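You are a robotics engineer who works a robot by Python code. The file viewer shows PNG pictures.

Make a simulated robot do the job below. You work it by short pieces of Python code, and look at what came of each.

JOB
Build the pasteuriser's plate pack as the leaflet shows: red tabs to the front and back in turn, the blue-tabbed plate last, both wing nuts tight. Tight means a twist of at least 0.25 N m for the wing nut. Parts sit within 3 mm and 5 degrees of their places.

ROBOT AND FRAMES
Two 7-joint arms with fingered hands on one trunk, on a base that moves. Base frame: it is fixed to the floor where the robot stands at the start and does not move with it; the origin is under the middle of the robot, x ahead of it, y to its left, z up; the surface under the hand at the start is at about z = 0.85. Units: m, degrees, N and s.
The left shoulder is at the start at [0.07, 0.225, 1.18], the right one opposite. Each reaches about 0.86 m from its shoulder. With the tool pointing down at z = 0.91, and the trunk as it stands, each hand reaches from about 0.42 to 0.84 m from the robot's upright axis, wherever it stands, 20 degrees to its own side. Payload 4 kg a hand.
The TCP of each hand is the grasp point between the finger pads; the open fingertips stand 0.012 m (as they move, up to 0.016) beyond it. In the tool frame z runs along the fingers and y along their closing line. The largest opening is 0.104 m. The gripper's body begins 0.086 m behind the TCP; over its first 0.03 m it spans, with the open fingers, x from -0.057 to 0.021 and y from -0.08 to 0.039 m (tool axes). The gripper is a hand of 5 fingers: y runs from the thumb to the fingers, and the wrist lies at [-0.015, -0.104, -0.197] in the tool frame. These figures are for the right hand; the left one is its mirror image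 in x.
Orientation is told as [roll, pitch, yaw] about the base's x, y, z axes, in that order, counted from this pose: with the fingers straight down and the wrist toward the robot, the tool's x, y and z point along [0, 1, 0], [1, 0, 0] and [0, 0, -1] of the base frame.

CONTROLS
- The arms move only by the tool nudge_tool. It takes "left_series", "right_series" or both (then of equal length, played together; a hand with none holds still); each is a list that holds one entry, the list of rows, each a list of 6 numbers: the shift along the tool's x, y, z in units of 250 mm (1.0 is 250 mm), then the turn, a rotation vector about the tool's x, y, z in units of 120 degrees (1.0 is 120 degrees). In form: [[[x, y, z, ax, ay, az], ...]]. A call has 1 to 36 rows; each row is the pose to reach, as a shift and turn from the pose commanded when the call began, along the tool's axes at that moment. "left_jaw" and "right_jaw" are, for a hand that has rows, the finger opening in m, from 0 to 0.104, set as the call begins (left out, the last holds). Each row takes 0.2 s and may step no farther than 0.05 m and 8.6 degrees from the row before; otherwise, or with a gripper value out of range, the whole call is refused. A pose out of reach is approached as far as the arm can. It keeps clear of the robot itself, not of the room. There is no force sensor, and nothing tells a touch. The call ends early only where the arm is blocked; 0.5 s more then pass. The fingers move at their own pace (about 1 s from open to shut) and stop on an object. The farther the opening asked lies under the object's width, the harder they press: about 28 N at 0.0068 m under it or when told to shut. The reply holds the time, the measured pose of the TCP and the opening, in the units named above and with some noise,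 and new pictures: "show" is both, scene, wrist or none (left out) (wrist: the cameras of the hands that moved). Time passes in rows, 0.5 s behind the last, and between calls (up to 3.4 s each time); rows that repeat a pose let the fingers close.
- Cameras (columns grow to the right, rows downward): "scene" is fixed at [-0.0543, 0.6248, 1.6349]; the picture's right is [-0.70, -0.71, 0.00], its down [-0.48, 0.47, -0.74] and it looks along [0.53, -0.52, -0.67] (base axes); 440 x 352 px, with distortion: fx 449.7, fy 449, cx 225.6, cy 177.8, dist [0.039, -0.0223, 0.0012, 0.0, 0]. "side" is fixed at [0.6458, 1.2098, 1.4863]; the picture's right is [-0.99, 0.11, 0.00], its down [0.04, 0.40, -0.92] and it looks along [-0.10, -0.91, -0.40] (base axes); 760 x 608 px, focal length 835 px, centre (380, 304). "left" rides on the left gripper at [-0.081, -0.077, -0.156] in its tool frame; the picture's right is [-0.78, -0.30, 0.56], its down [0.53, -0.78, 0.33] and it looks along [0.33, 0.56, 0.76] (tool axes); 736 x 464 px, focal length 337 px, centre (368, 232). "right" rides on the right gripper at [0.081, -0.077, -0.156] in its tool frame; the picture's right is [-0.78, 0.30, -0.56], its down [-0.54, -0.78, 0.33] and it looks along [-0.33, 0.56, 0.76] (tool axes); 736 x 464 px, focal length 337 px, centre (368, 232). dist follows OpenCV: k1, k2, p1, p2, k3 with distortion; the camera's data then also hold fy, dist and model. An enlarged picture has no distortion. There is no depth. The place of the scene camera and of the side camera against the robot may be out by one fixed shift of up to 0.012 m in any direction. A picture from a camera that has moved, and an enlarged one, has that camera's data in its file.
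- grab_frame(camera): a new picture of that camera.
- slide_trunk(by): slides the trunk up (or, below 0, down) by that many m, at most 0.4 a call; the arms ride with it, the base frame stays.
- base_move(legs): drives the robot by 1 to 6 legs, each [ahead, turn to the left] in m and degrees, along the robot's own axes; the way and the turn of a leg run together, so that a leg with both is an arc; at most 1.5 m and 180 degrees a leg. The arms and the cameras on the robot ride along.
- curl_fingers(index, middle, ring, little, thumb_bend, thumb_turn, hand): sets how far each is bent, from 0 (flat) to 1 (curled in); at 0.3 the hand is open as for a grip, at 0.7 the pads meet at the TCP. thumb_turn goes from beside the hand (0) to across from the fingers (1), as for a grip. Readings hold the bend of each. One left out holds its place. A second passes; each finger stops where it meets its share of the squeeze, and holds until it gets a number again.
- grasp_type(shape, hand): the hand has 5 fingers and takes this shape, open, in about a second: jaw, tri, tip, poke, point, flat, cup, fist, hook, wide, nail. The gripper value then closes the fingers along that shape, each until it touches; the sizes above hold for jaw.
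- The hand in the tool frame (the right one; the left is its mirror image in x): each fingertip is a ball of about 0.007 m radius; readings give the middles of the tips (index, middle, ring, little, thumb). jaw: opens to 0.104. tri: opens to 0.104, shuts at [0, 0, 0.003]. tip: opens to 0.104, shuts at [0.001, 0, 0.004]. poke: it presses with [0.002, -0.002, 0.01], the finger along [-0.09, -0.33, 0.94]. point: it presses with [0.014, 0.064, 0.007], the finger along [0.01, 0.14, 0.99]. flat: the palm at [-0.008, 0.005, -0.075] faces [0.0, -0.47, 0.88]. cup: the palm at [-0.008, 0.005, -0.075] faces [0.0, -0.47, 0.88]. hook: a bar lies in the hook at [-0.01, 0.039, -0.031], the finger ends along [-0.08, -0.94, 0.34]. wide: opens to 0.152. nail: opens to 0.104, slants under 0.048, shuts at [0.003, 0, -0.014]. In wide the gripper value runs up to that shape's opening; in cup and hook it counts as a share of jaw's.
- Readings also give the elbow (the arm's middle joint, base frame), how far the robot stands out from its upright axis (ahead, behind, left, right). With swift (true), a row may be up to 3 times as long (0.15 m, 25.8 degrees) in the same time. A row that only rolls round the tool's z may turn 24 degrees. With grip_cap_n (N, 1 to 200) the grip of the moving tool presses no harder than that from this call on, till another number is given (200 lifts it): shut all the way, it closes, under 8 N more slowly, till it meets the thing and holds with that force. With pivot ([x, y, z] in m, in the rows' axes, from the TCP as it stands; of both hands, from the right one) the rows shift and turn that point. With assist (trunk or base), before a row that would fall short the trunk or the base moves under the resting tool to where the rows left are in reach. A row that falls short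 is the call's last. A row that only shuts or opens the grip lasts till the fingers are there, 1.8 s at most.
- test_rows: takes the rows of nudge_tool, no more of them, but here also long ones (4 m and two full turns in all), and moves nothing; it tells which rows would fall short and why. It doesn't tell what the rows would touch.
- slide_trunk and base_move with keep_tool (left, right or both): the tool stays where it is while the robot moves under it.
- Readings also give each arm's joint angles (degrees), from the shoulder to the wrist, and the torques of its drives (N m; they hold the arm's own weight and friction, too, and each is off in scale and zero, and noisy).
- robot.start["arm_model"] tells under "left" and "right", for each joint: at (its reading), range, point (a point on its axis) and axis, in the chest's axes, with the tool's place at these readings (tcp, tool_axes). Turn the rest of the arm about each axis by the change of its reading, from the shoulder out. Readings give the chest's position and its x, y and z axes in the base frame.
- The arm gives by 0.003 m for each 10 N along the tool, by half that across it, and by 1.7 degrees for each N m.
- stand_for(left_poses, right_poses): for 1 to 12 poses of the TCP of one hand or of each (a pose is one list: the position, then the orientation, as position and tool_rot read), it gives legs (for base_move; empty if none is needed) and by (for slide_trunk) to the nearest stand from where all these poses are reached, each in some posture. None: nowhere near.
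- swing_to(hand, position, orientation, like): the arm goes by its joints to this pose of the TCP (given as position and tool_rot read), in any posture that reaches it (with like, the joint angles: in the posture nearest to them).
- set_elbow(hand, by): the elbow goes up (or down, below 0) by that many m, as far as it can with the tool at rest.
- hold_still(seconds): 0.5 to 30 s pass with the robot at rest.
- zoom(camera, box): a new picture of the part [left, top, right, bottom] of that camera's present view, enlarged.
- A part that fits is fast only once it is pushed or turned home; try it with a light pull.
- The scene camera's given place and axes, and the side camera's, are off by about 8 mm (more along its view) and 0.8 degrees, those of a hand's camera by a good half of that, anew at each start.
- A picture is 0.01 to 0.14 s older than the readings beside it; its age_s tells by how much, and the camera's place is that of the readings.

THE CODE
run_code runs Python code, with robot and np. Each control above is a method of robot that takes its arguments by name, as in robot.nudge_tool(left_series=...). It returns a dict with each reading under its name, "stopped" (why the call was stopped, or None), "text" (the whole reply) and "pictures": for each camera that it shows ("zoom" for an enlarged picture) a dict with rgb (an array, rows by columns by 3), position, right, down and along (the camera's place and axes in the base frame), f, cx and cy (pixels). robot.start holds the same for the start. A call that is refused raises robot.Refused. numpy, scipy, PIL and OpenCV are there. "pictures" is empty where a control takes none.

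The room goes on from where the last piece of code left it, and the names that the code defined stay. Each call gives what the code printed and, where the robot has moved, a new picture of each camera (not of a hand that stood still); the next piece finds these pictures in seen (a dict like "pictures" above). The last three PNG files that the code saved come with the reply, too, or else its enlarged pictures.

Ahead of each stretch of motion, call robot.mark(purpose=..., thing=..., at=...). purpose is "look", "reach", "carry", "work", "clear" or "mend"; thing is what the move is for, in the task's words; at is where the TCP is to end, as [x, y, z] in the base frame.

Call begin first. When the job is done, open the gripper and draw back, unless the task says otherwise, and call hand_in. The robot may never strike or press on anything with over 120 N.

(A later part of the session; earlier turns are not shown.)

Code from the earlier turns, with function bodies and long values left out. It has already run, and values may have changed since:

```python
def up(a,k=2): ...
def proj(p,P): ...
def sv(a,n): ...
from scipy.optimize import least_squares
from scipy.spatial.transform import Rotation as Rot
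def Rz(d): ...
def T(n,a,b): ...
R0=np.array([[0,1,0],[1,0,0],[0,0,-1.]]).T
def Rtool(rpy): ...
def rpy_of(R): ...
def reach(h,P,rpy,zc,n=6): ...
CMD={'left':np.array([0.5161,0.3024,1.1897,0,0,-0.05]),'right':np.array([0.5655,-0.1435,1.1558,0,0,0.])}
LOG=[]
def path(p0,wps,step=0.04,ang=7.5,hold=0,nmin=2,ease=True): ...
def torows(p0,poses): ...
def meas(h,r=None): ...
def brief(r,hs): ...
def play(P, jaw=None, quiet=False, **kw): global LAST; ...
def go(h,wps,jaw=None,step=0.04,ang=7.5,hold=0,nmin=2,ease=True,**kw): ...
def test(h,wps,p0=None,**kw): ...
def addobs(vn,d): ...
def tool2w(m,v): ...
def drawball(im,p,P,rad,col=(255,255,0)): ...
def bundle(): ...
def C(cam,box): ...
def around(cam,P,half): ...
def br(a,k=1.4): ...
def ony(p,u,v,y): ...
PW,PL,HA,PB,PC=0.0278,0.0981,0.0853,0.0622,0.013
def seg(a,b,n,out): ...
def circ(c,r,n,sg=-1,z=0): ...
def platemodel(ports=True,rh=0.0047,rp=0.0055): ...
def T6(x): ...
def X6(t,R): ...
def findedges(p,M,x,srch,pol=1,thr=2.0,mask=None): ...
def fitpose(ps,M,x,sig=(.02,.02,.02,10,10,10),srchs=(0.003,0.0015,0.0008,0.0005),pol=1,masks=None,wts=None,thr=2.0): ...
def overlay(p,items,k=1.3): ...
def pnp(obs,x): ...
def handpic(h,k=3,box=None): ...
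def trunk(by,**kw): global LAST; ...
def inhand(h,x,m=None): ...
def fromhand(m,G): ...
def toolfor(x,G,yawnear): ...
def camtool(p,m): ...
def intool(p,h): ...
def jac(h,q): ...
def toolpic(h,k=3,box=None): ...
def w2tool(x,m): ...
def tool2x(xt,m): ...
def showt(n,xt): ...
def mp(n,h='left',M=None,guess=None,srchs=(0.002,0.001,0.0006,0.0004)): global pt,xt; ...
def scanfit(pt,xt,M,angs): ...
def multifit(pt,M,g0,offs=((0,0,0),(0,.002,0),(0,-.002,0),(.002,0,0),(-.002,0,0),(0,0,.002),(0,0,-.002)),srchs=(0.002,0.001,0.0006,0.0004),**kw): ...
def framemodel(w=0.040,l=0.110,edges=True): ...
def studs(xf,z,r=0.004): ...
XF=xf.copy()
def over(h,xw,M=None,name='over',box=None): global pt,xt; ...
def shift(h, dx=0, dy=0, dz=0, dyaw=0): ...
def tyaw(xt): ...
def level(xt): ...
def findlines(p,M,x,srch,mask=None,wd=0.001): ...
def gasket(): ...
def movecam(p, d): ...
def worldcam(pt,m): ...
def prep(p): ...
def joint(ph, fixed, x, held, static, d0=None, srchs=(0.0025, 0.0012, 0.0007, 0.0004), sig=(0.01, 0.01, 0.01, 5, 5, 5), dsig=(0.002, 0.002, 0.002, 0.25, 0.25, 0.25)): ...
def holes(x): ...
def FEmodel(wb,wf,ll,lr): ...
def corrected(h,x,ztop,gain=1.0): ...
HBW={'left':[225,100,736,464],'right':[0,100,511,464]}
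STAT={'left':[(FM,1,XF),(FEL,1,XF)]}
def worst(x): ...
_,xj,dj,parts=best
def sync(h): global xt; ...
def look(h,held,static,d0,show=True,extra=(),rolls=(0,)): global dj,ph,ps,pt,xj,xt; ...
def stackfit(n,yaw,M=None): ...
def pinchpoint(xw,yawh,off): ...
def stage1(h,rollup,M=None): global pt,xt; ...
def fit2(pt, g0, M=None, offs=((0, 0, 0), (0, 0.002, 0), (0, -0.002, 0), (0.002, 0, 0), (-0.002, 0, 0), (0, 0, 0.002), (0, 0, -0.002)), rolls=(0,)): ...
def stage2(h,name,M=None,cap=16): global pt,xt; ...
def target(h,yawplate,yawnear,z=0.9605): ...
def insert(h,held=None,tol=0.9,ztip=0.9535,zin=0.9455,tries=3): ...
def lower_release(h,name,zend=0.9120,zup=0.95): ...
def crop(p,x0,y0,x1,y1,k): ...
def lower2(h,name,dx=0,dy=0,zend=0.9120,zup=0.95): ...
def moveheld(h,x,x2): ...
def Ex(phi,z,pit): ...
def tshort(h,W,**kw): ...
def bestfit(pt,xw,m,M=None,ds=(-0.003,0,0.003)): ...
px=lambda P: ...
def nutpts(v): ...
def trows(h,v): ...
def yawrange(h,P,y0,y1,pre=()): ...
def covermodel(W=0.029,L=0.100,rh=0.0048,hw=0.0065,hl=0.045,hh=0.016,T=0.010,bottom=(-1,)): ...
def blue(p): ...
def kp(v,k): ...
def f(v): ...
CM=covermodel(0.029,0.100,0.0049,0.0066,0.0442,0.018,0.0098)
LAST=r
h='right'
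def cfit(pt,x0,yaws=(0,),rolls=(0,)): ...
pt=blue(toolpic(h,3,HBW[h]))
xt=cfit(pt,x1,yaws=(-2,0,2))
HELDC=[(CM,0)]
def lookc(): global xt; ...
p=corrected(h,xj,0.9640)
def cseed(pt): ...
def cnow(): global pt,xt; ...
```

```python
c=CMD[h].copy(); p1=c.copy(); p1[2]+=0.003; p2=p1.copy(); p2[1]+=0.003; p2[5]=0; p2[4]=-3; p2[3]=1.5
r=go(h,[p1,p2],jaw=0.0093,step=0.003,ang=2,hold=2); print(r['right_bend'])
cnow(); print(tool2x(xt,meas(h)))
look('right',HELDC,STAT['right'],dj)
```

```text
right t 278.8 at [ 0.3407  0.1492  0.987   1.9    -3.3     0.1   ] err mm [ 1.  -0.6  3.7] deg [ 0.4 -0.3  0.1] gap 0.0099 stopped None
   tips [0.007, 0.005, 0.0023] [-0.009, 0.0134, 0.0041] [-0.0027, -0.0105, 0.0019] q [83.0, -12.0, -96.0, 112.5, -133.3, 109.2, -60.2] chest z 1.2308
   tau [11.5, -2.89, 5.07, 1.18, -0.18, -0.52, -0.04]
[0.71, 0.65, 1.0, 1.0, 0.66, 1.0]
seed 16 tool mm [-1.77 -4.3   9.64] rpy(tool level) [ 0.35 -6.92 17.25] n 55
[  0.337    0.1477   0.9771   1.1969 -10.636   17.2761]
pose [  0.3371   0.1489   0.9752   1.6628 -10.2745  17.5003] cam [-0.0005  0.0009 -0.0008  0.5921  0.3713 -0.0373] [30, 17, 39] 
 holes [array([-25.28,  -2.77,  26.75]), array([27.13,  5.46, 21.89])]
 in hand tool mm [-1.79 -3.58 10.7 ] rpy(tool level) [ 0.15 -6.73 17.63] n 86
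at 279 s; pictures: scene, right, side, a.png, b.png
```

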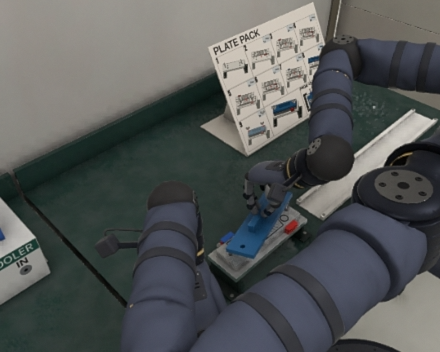

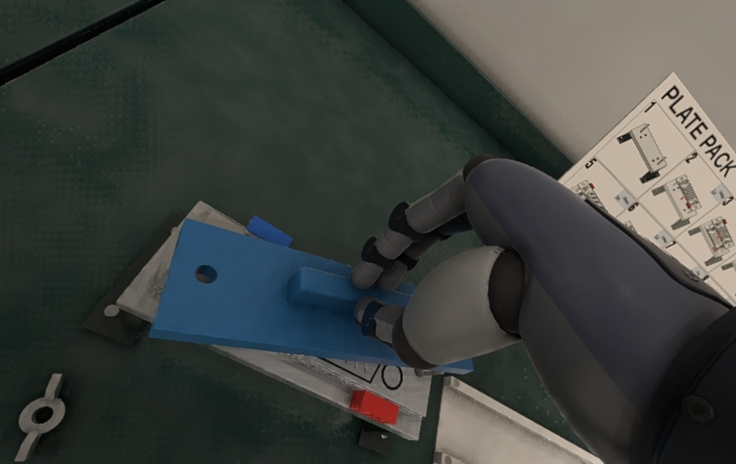

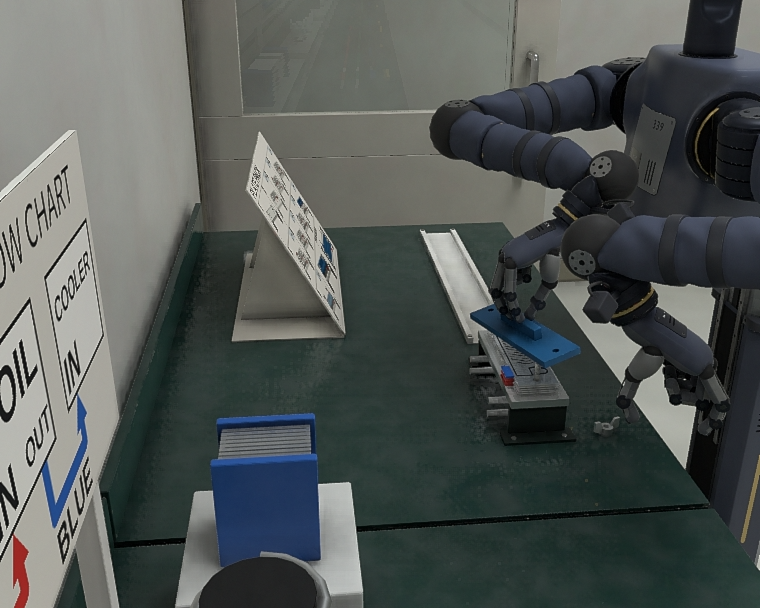

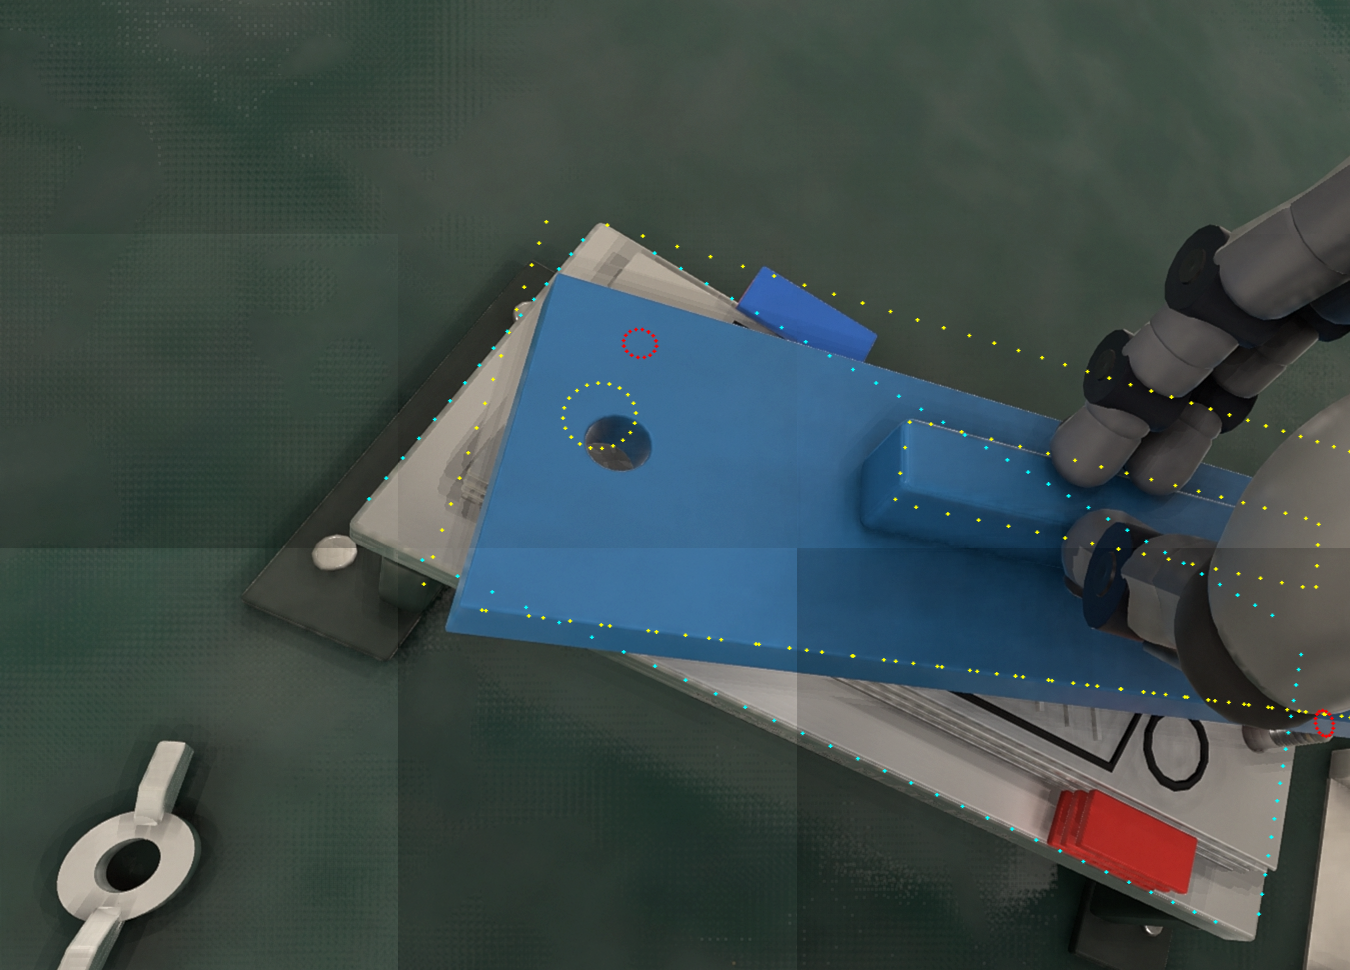

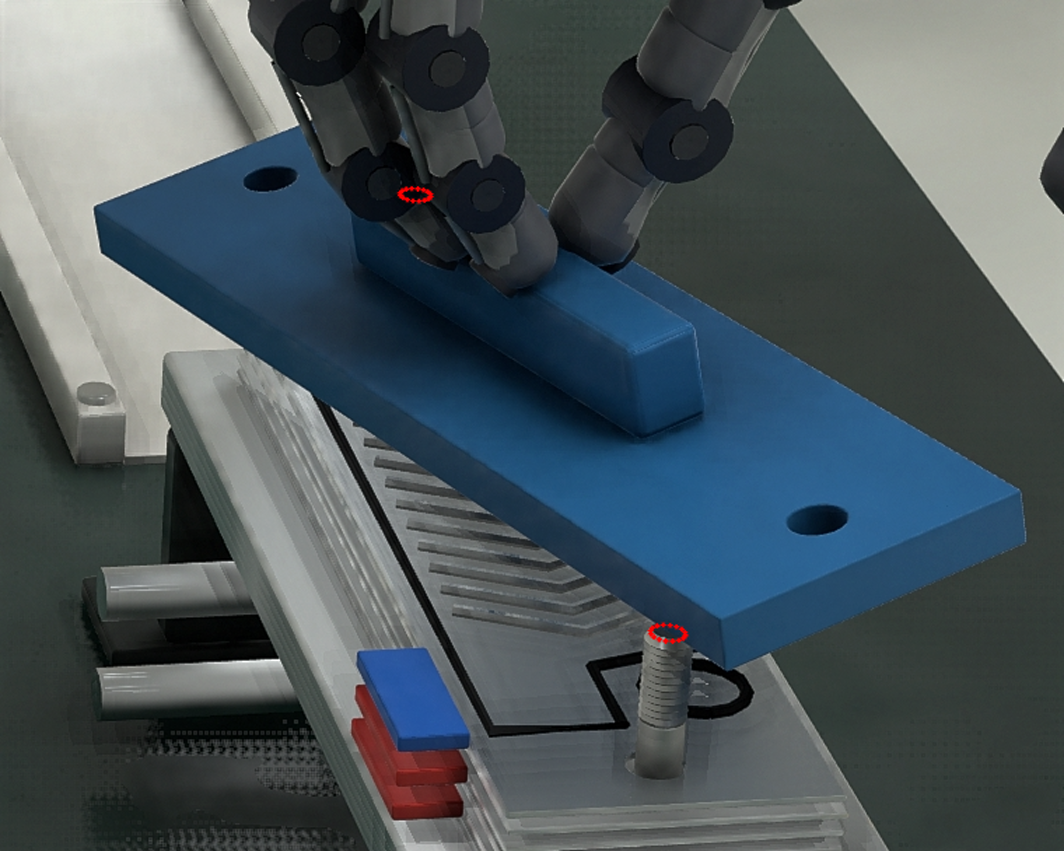

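```python
ps=around('side',[0.336,0.147,0.95],0.055); PS1=ps; pt=blue(toolpic(h,3,HBW[h])); ph=worldcam(pt,meas(h))
def cpts(x,ks):
    t,R=T6(x); return [t+R@np.array(k) for k in ks]
sv(up(br(ps['rgb']),1.5),'b.png'); sv(br(pt['rgb'],1.4),'a.png')
z3=around('scene',[0.336,0.147,0.96],0.11); sv(up(br(z3['rgb']),2.2),'c.png')
```

```text
at 279 s; pictures: b.png, a.png, c.png
```

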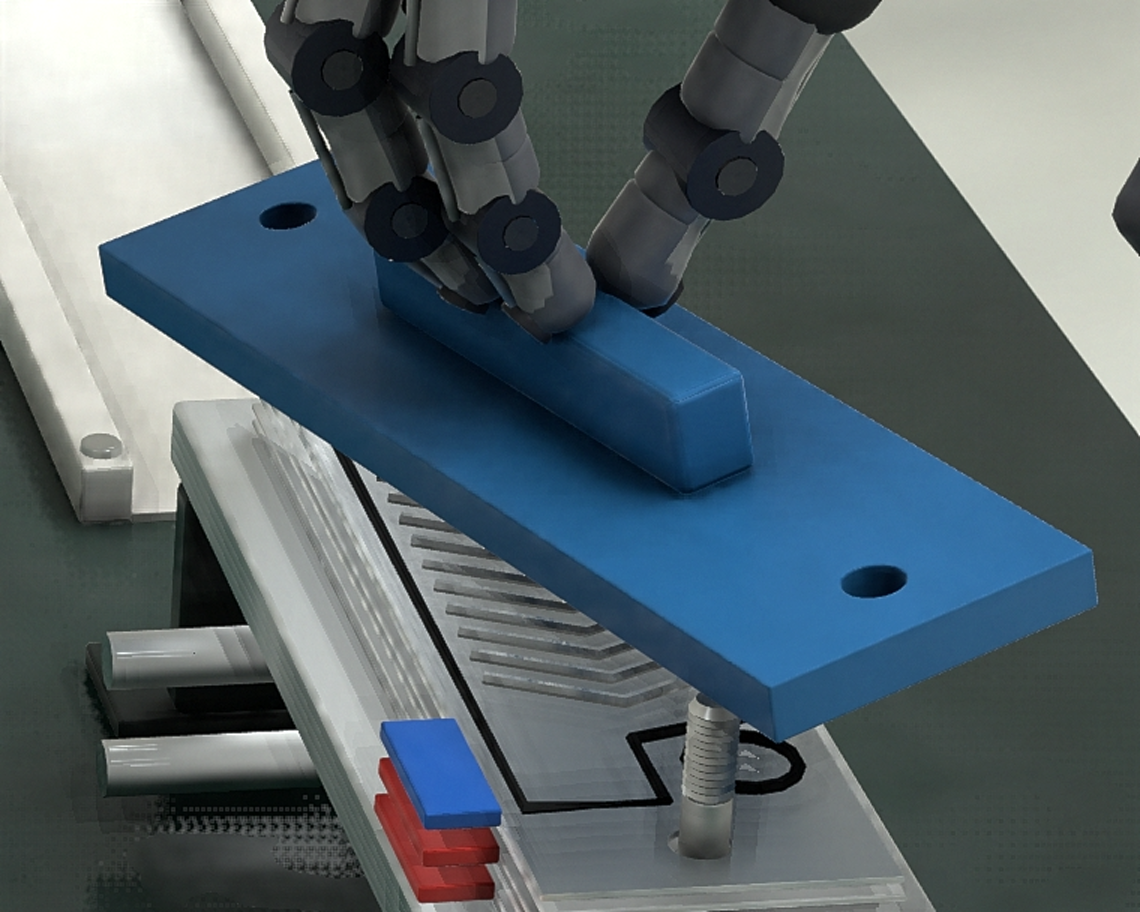

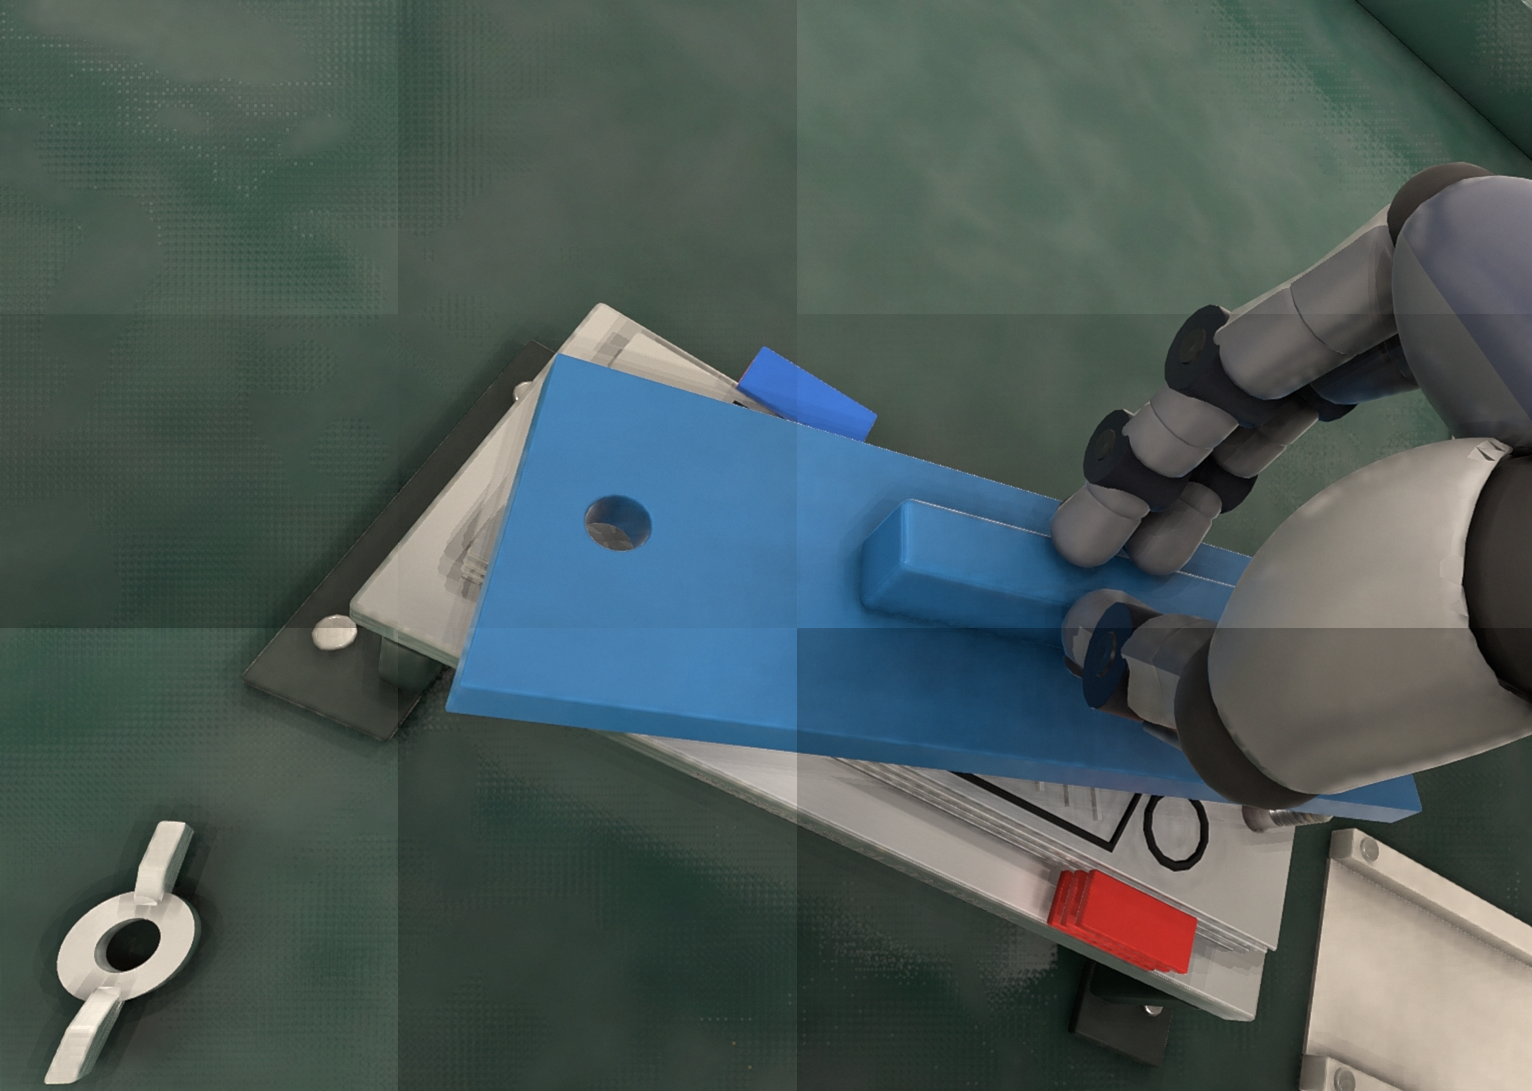

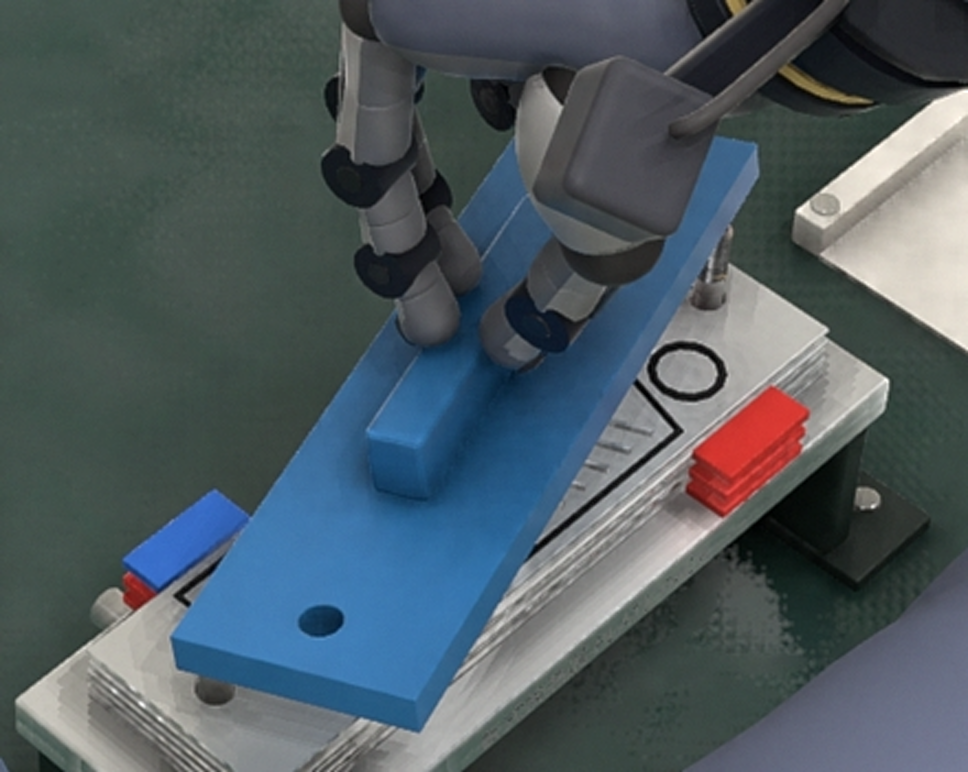

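```python
W_,L_,T_=0.029,0.100,0.0098
oS={(W_,L_,0):(771,687),(-W_,L_,0):(1092,551),(-W_,L_,-T_):(1098,604),(W_,L_,-T_):(776,740),(W_,-L_,0):(98,247),(W_,-L_,-T_):(104,293),(0,HA,0):(874,581),(0,-HA,0):(288,215)}
oH={(W_,L_,0):(558,353),(-W_,L_,-T_):(446,710),(0,HA,0):(618,523),(-W_,-L_,0):(1421,811),(-W_,-L_,-T_):(1390,821)}
def f(v):
    r=[]; c=movecam(ph,np.r_[v[6:9],0,0,0])
    for k,u in oS.items(): r+=list(proj(PS1,cpts(v[:6],[k])[0])[0]-np.array(u)/1.5)
    for k,u in oH.items(): r+=list(0.6*(proj(c,cpts(v[:6],[k])[0])[0]-np.array(u)))
    return np.r_[r,(v[6:9]-[-0.001,0.001,-0.001])/0.001]
s=least_squares(f,[0.336,0.143,0.96,0,6,18,0,0,0],x_scale=[.001]*3+[1]*3+[.001]*3); print(np.round(s.x,4),np.sqrt(np.mean(s.fun**2)))
xt=w2tool(s.x[:6]-np.r_[s.x[6:9],0,0,0],meas(h)); look('right',HELDC,STAT['right'],np.r_[s.x[6:9],0,0,0])
t,R=T6(xj); tf,Rf=T6(XF)
for sg in (1,-1): print('stud in cover frame',np.round(R.T@(tf+Rf@[0,sg*HA,0.0415]-t)*1000,1))
tt,Rt_=T6(xt)
for k in (0,1,4): print('tip',k,np.round(Rt_.T@(np.array(LAST['right_fingertips'][k])-tt)*1000,1))
print('com',t+R@[0,0,-0.0028]); print(CMD[h],meas(h))
```

```text
[ 0.3375  0.1453  0.9616  3.5104 10.4289 18.7258 -0.0017  0.0014 -0.0012] 0.8119821366031071
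pose [ 0.3377  0.146   0.9619  3.5195 10.6125 18.6599] cam [-0.0013  0.002  -0.0011  0.0526 -0.2001  0.0086] [61, 105, 37] 
 holes [array([-24.99,  -5.91,  16.08]), array([27.95,  2.75,  5.8 ])]
 in hand tool mm [-6.01 -3.25 23.57] rpy(tool level) [ 2.76 14.55 18.33] n 203
stud in cover frame [ 28.1  82.2 -10.9]
stud in cover frame [-25.8 -79.6 -11.1]
tip 0 [ 6.2 10.9 23.1]
tip 1 [ 9.5 -7.  22.9]
tip 4 [-11.1   6.4  19.2]
com [0.3371 0.146  0.9591]
[ 0.3397  0.1498  0.9833  1.5    -3.      0.    ] [ 0.3407  0.1492  0.987   1.9    -3.3     0.1   ]
at 279 s; pictures: a.png, b.png
```

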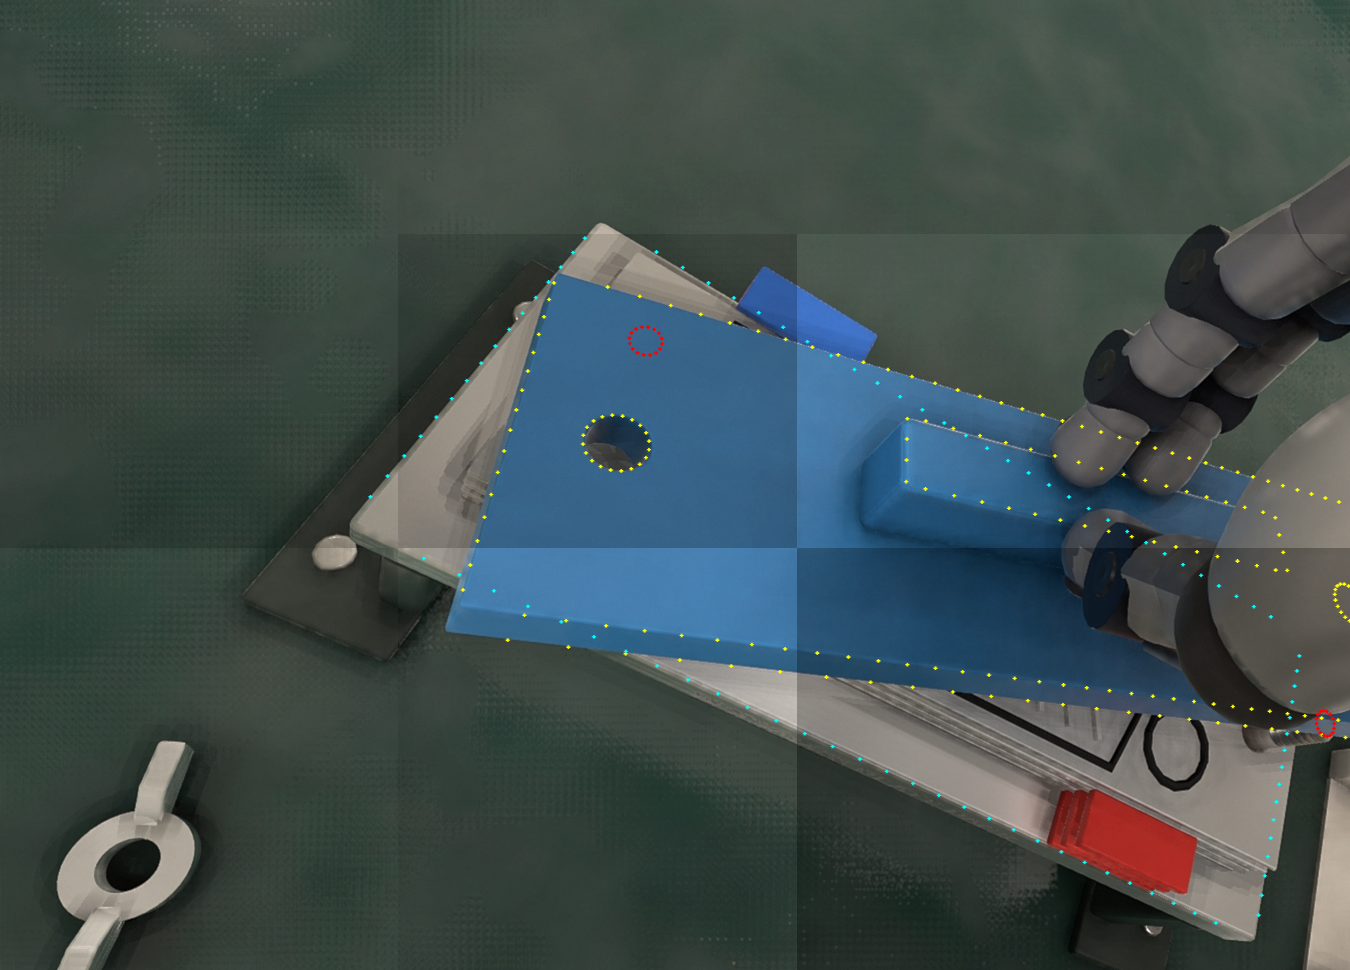

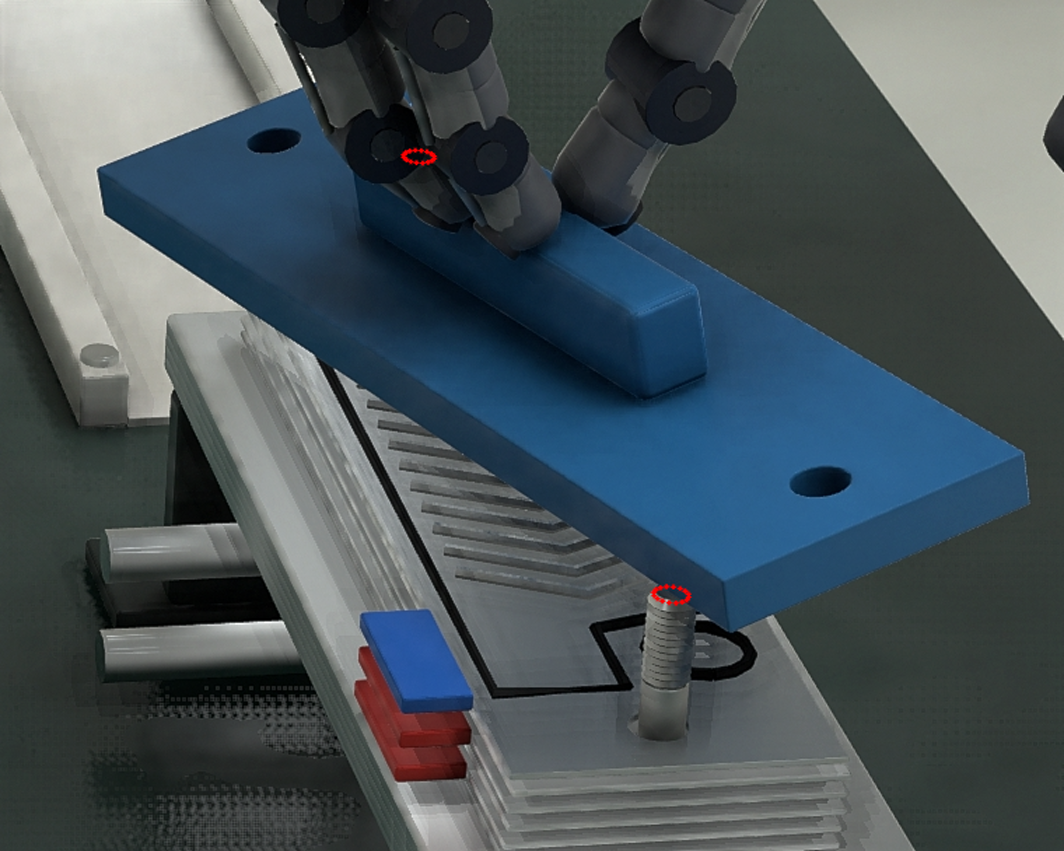

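```python
robot.mark(purpose='mend',thing='cover',at=[0.334,0.150,0.986])
p=CMD[h].copy(); p[0]-=0.0052; p[2]+=0.0022; p[4]=-2.5
xprev=xj.copy()
r=go(h,[p],step=0.0018,nmin=3); print(r['right_bend'])
def cjoint(xw,pitches=(0,),d0=None):
    global xt,xj,dj,ph,ps,pt
    pt=toolpic(h,3,HBW[h]); m=meas(h); ph=worldcam(pt,m); ps=around('side',[0.336,0.147,0.95],0.055); best=None; d0=dj if d0 is None else d0
    piv=np.array([0.338,0.146,0.951]); t,R=T6(xw)
    for a in pitches:
        Rr=Rot.from_euler('y',a,degrees=True).as_matrix(); y,d=joint(ph,[ps],X6(piv+Rr@(t-piv),Rr@R),HELDC,STAT[h],np.r_[d0[:3],0,0,0])
        if best is None or joint.n>best[0]: best=(joint.n,y,d,joint.parts)
    fitpose.n,xj,dj,parts=best; sync(h); c=movecam(ph,dj)
    print('pose',xj,'cam',dj,[p[2] for p in parts],'\n holes',holes(xj)); showt(' in hand',xt)
    it=[(CM,xj,(255,255,0)),(studs(XF,0.0415,0.0028),XF,(255,0,0))]
    sv(overlay(c,it,1.4)[200:1050,300:],'a.png'); sv(up(overlay(ps,it,1.2),1.4),'b.png')
def cstate():
    t,R=T6(xj); tf,Rf=T6(XF)
    for sg in (1,-1): print('stud in cover frame',np.round(R.T@(tf+Rf@[0,sg*HA,0.0415]-t)*1000,1))
    tt,Rt_=T6(xt)
    for k in (0,1,4): print('tip',k,np.round(Rt_.T@(np.array(LAST['right_fingertips'][k])-tt)*1000,1))
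    print('com',t+R@[0,0,-0.0028],'tilt about y',np.degrees(np.arctan2(R[0,2],R[2,2])))
cjoint(xprev,pitches=(0,-3,-6,-9,-11,-14)); cstate()
```

```text
right t 280.5 at [ 0.3351  0.1502  0.9878  1.4    -2.8     0.1   ] err mm [0.6 0.4 2.3] deg [-0.1 -0.3  0.1] gap 0.0094 stopped None
   tips [0.0078, 0.0082, 0.0037] [-0.0082, 0.0103, 0.0032] [-0.0017, -0.0124, 0.0017] q [82.9, -12.6, -95.6, 112.6, -132.4, 109.8, -59.9] chest z 1.2308
   tau [11.13, -1.16, 4.71, 1.08, -0.32, 0.18, 0.06]
[0.7, 0.68, 0.98, 0.99, 0.65, 1.0]
pose [ 0.334   0.1462  0.9618 -2.7481 -7.9928 18.448 ] cam [-0.0012  0.002  -0.0012  0.1045 -0.074  -0.1299] [82, 95, 37] 
 holes [array([-28.75,  -5.71,   6.81]), array([24.38,  2.88, 14.92])]
 in hand tool mm [-6.74 -1.07 24.55] rpy(tool level) [-3.27 -4.79 18.5 ] n 214
stud in cover frame [ 27.8  82.1 -11. ]
stud in cover frame [-25.9 -79.8 -11.2]
tip 0 [15.1  9.7 20.2]
tip 1 [12.1 -6.2 20.1]
tip 4 [-7.2  7.  24. ]
com [0.3344 0.1462 0.959 ] tilt about y -8.44869732059005
at 281 s; pictures: scene, right, side, a.png, b.png
```

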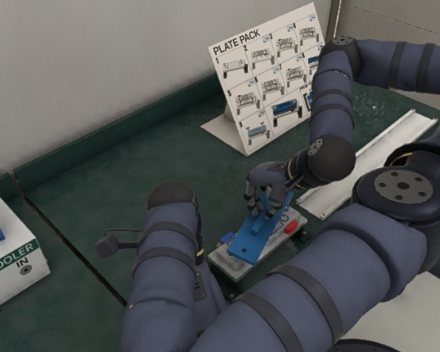

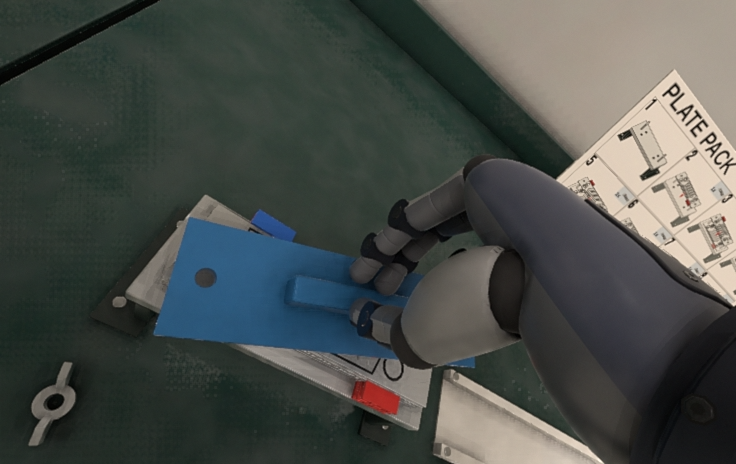

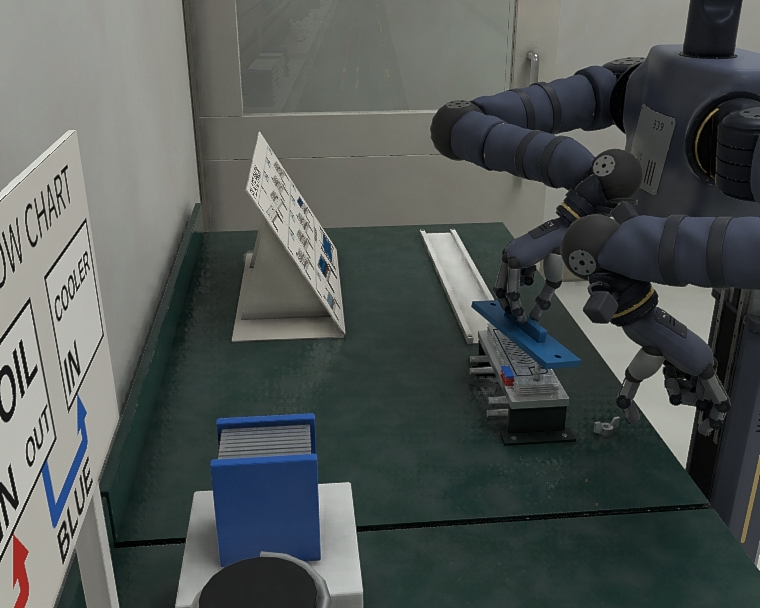

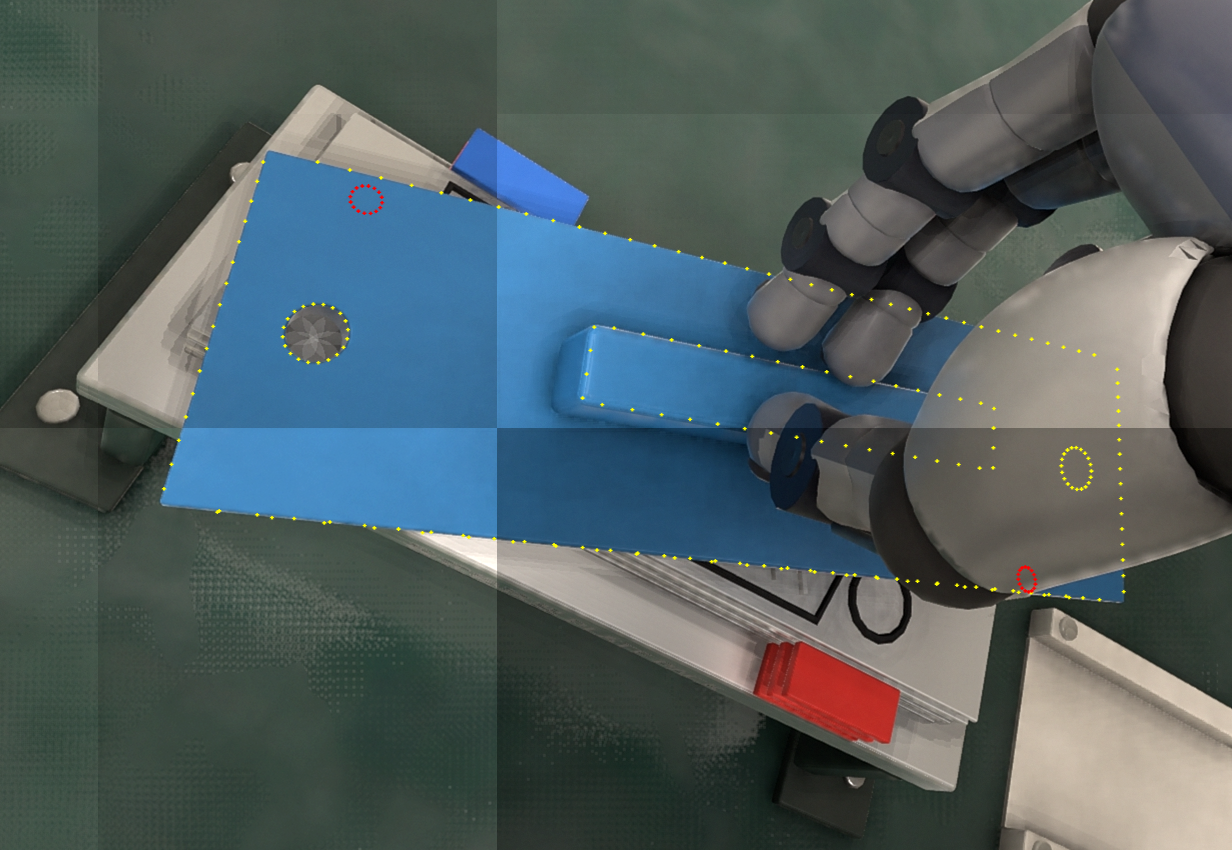

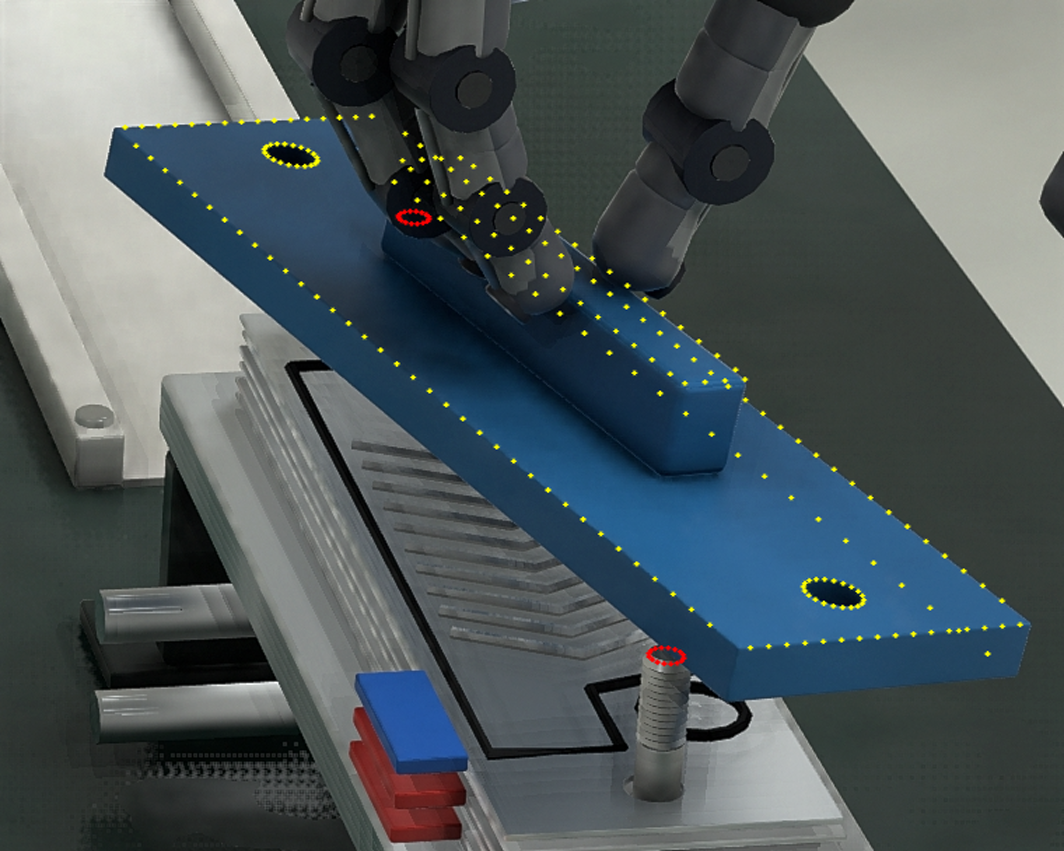

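```python
p=CMD[h].copy(); p[0]+=0.0028; p[2]+=0.0022
xprev=xj.copy()
r=go(h,[p],step=0.0013,nmin=3); print(r['right_bend'])
cjoint(xprev,pitches=(0,3,6,8.4,11,14,17)); cstate()
```

```text
right t 282.0 at [ 0.3352  0.1495  0.9896  1.6    -2.6     0.1   ] err mm [-2.1 -0.3  1.9] deg [ 0.1 -0.1  0.1] gap 0.0088 stopped None
   tips [0.008, 0.0087, 0.0036] [-0.0091, 0.01, 0.0037] [0.0007, -0.0129, 0.0033] q [83.1, -12.4, -95.4, 112.6, -132.2, 109.7, -60.1] chest z 1.2308
   tau [12.54, -0.38, 5.72, 1.01, -0.63, 0.25, 0.04]
[0.69, 0.68, 0.96, 0.98, 0.66, 1.0]
pose [ 0.334   0.1462  0.9618 -2.7607 -8.0527 18.4519] cam [ 0.      0.0024 -0.0022 -0.1519 -0.1619 -0.1292] [89, 95, 36] 
 holes [array([-28.76,  -5.72,   6.79]), array([24.37,  2.87, 14.93])]
 in hand tool mm [-6.34 -2.44 25.34] rpy(tool level) [-3.26 -4.97 18.5 ] n 220
stud in cover frame [ 27.9  82.1 -11. ]
stud in cover frame [-25.9 -79.8 -11.2]
tip 0 [16.9  8.9 20.9]
tip 1 [12.8 -7.7 20.2]
tip 4 [-5.7  8.7 23.2]
com [0.3344 0.1462 0.959 ] tilt about y -8.509428446561326
at 282 s; pictures: scene, side, a.png, b.png
```

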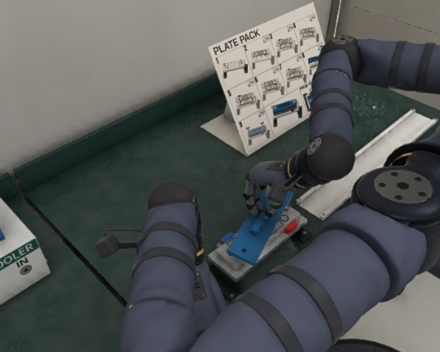

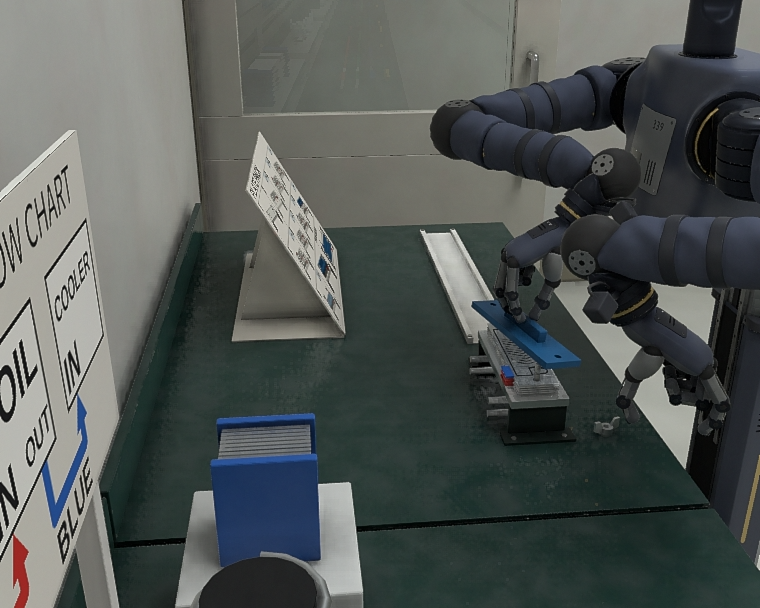

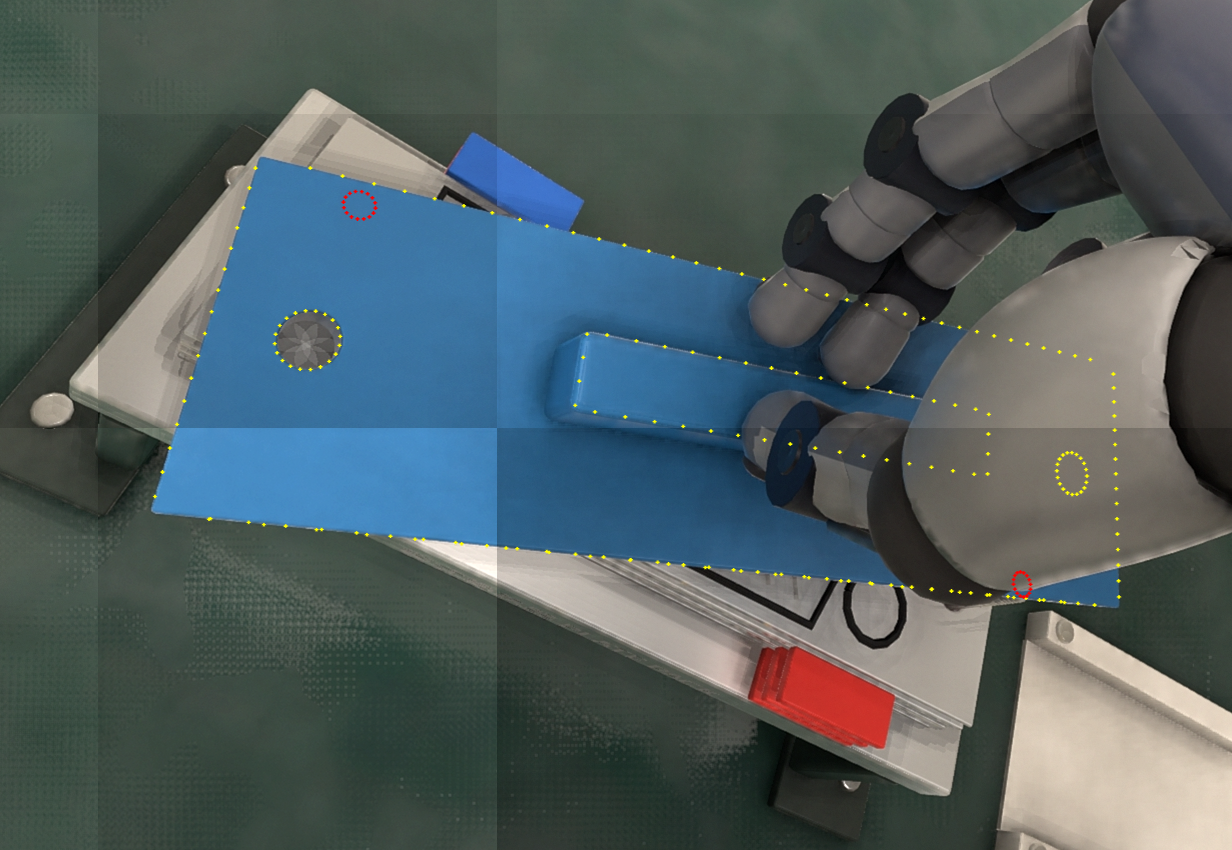

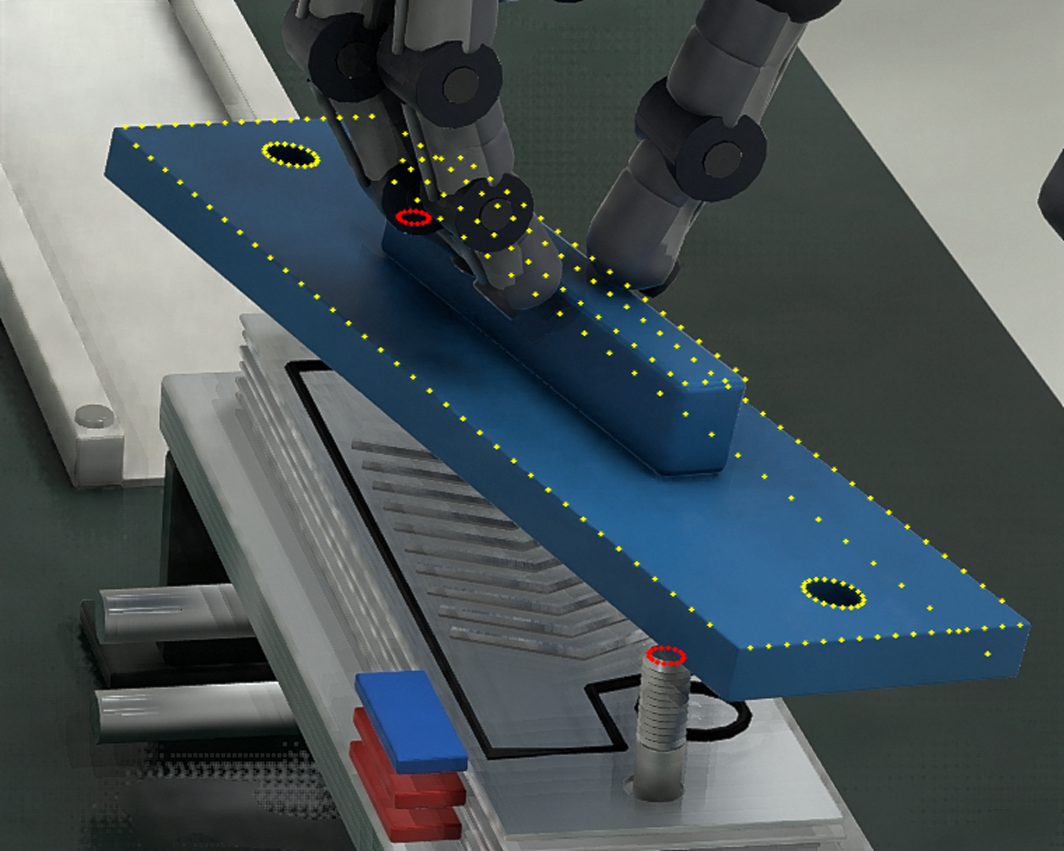

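```python
def handfor(xw,G):
    # command that puts the cover at pose G in the tool, from the present camera fit
    return None
Gw=X6([0,0,0.0015],R0.T)
t1,R1=T6(xt); t2,R2=T6(Gw)
dRt=R1@R2.T; dt=t1-dRt@t2          # new tool pose in the present tool frame
Rc=Rtool(CMD[h][3:]); tgw=np.r_[CMD[h][:3]+Rc@dt,rpy_of(Rc@dRt)]; print(tgw)
p1=CMD[h].copy(); p1[2]+=0.004
p2=tgw.copy(); p2[:3]-=Rtool(tgw[3:])@[0,0,0.026]; p3=tgw.copy(); p3[:3]-=Rtool(tgw[3:])@[0,0,0.016]
t=tshort(h,[p1,p2,p3,tgw],step=0.006,ang=5); print(t)
if 'short' not in t:
    robot.mark(purpose='mend',thing='cover, grip across its width',at=[float(v) for v in tgw[:3]])
    r=go(h,[p1,p2,p3],jaw=0.078,step=0.005,ang=4); print(r['right_bend'])
    cjoint(xj,pitches=(0,4,8.5,-4)); cstate()
```

```text
[ 0.3358  0.1441  0.9637 -2.6271 -7.8209 18.4579]
every row is in reach
right t 284.4 at [ 0.3333  0.1445  0.9795 -2.7    -7.8    18.1   ] err mm [-0.2  0.4  0. ] deg [-0.1  0.  -0.4] gap 0.0777 stopped None
   tips [0.0099, 0.0454, 0.0037] [-0.0097, 0.0455, 0.0041] [-0.0001, -0.047, 0.0033] q [79.5, -8.4, -98.5, 119.0, -144.7, 105.4, -76.3] chest z 1.2327
   tau [13.59, -2.38, 6.17, 1.71, -0.77, 0.33, 0.05]
[0.4, 0.4, 0.95, 0.96, 0.4, 0.99]
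pose [ 0.3352  0.1461  0.9619  0.0931 -0.0654 19.0079] cam [-0.0029  0.0012  0.0024 -0.2695 -0.3279 -0.013 ] [25, 9, 59] 
 holes [array([-28.95,  -6.09,  11.13]), array([26.9 ,  3.21, 10.86])]
 in hand tool mm [ 0.1   1.78 20.55] rpy(tool level) [3.31 7.9  1.31] n 93
stud in cover frame [ 29.3  81.6 -11.2]
stud in cover frame [-26.5 -79.6 -10.8]
tip 0 [41.1 10.1 22.2]
tip 1 [40.8 -9.5 22.9]
tip 4 [-50.7   1.5  10.3]
com [0.3352 0.1462 0.9591] tilt about y -0.03153546997560329
at 284 s; pictures: scene, right, side, a.png, b.png
```

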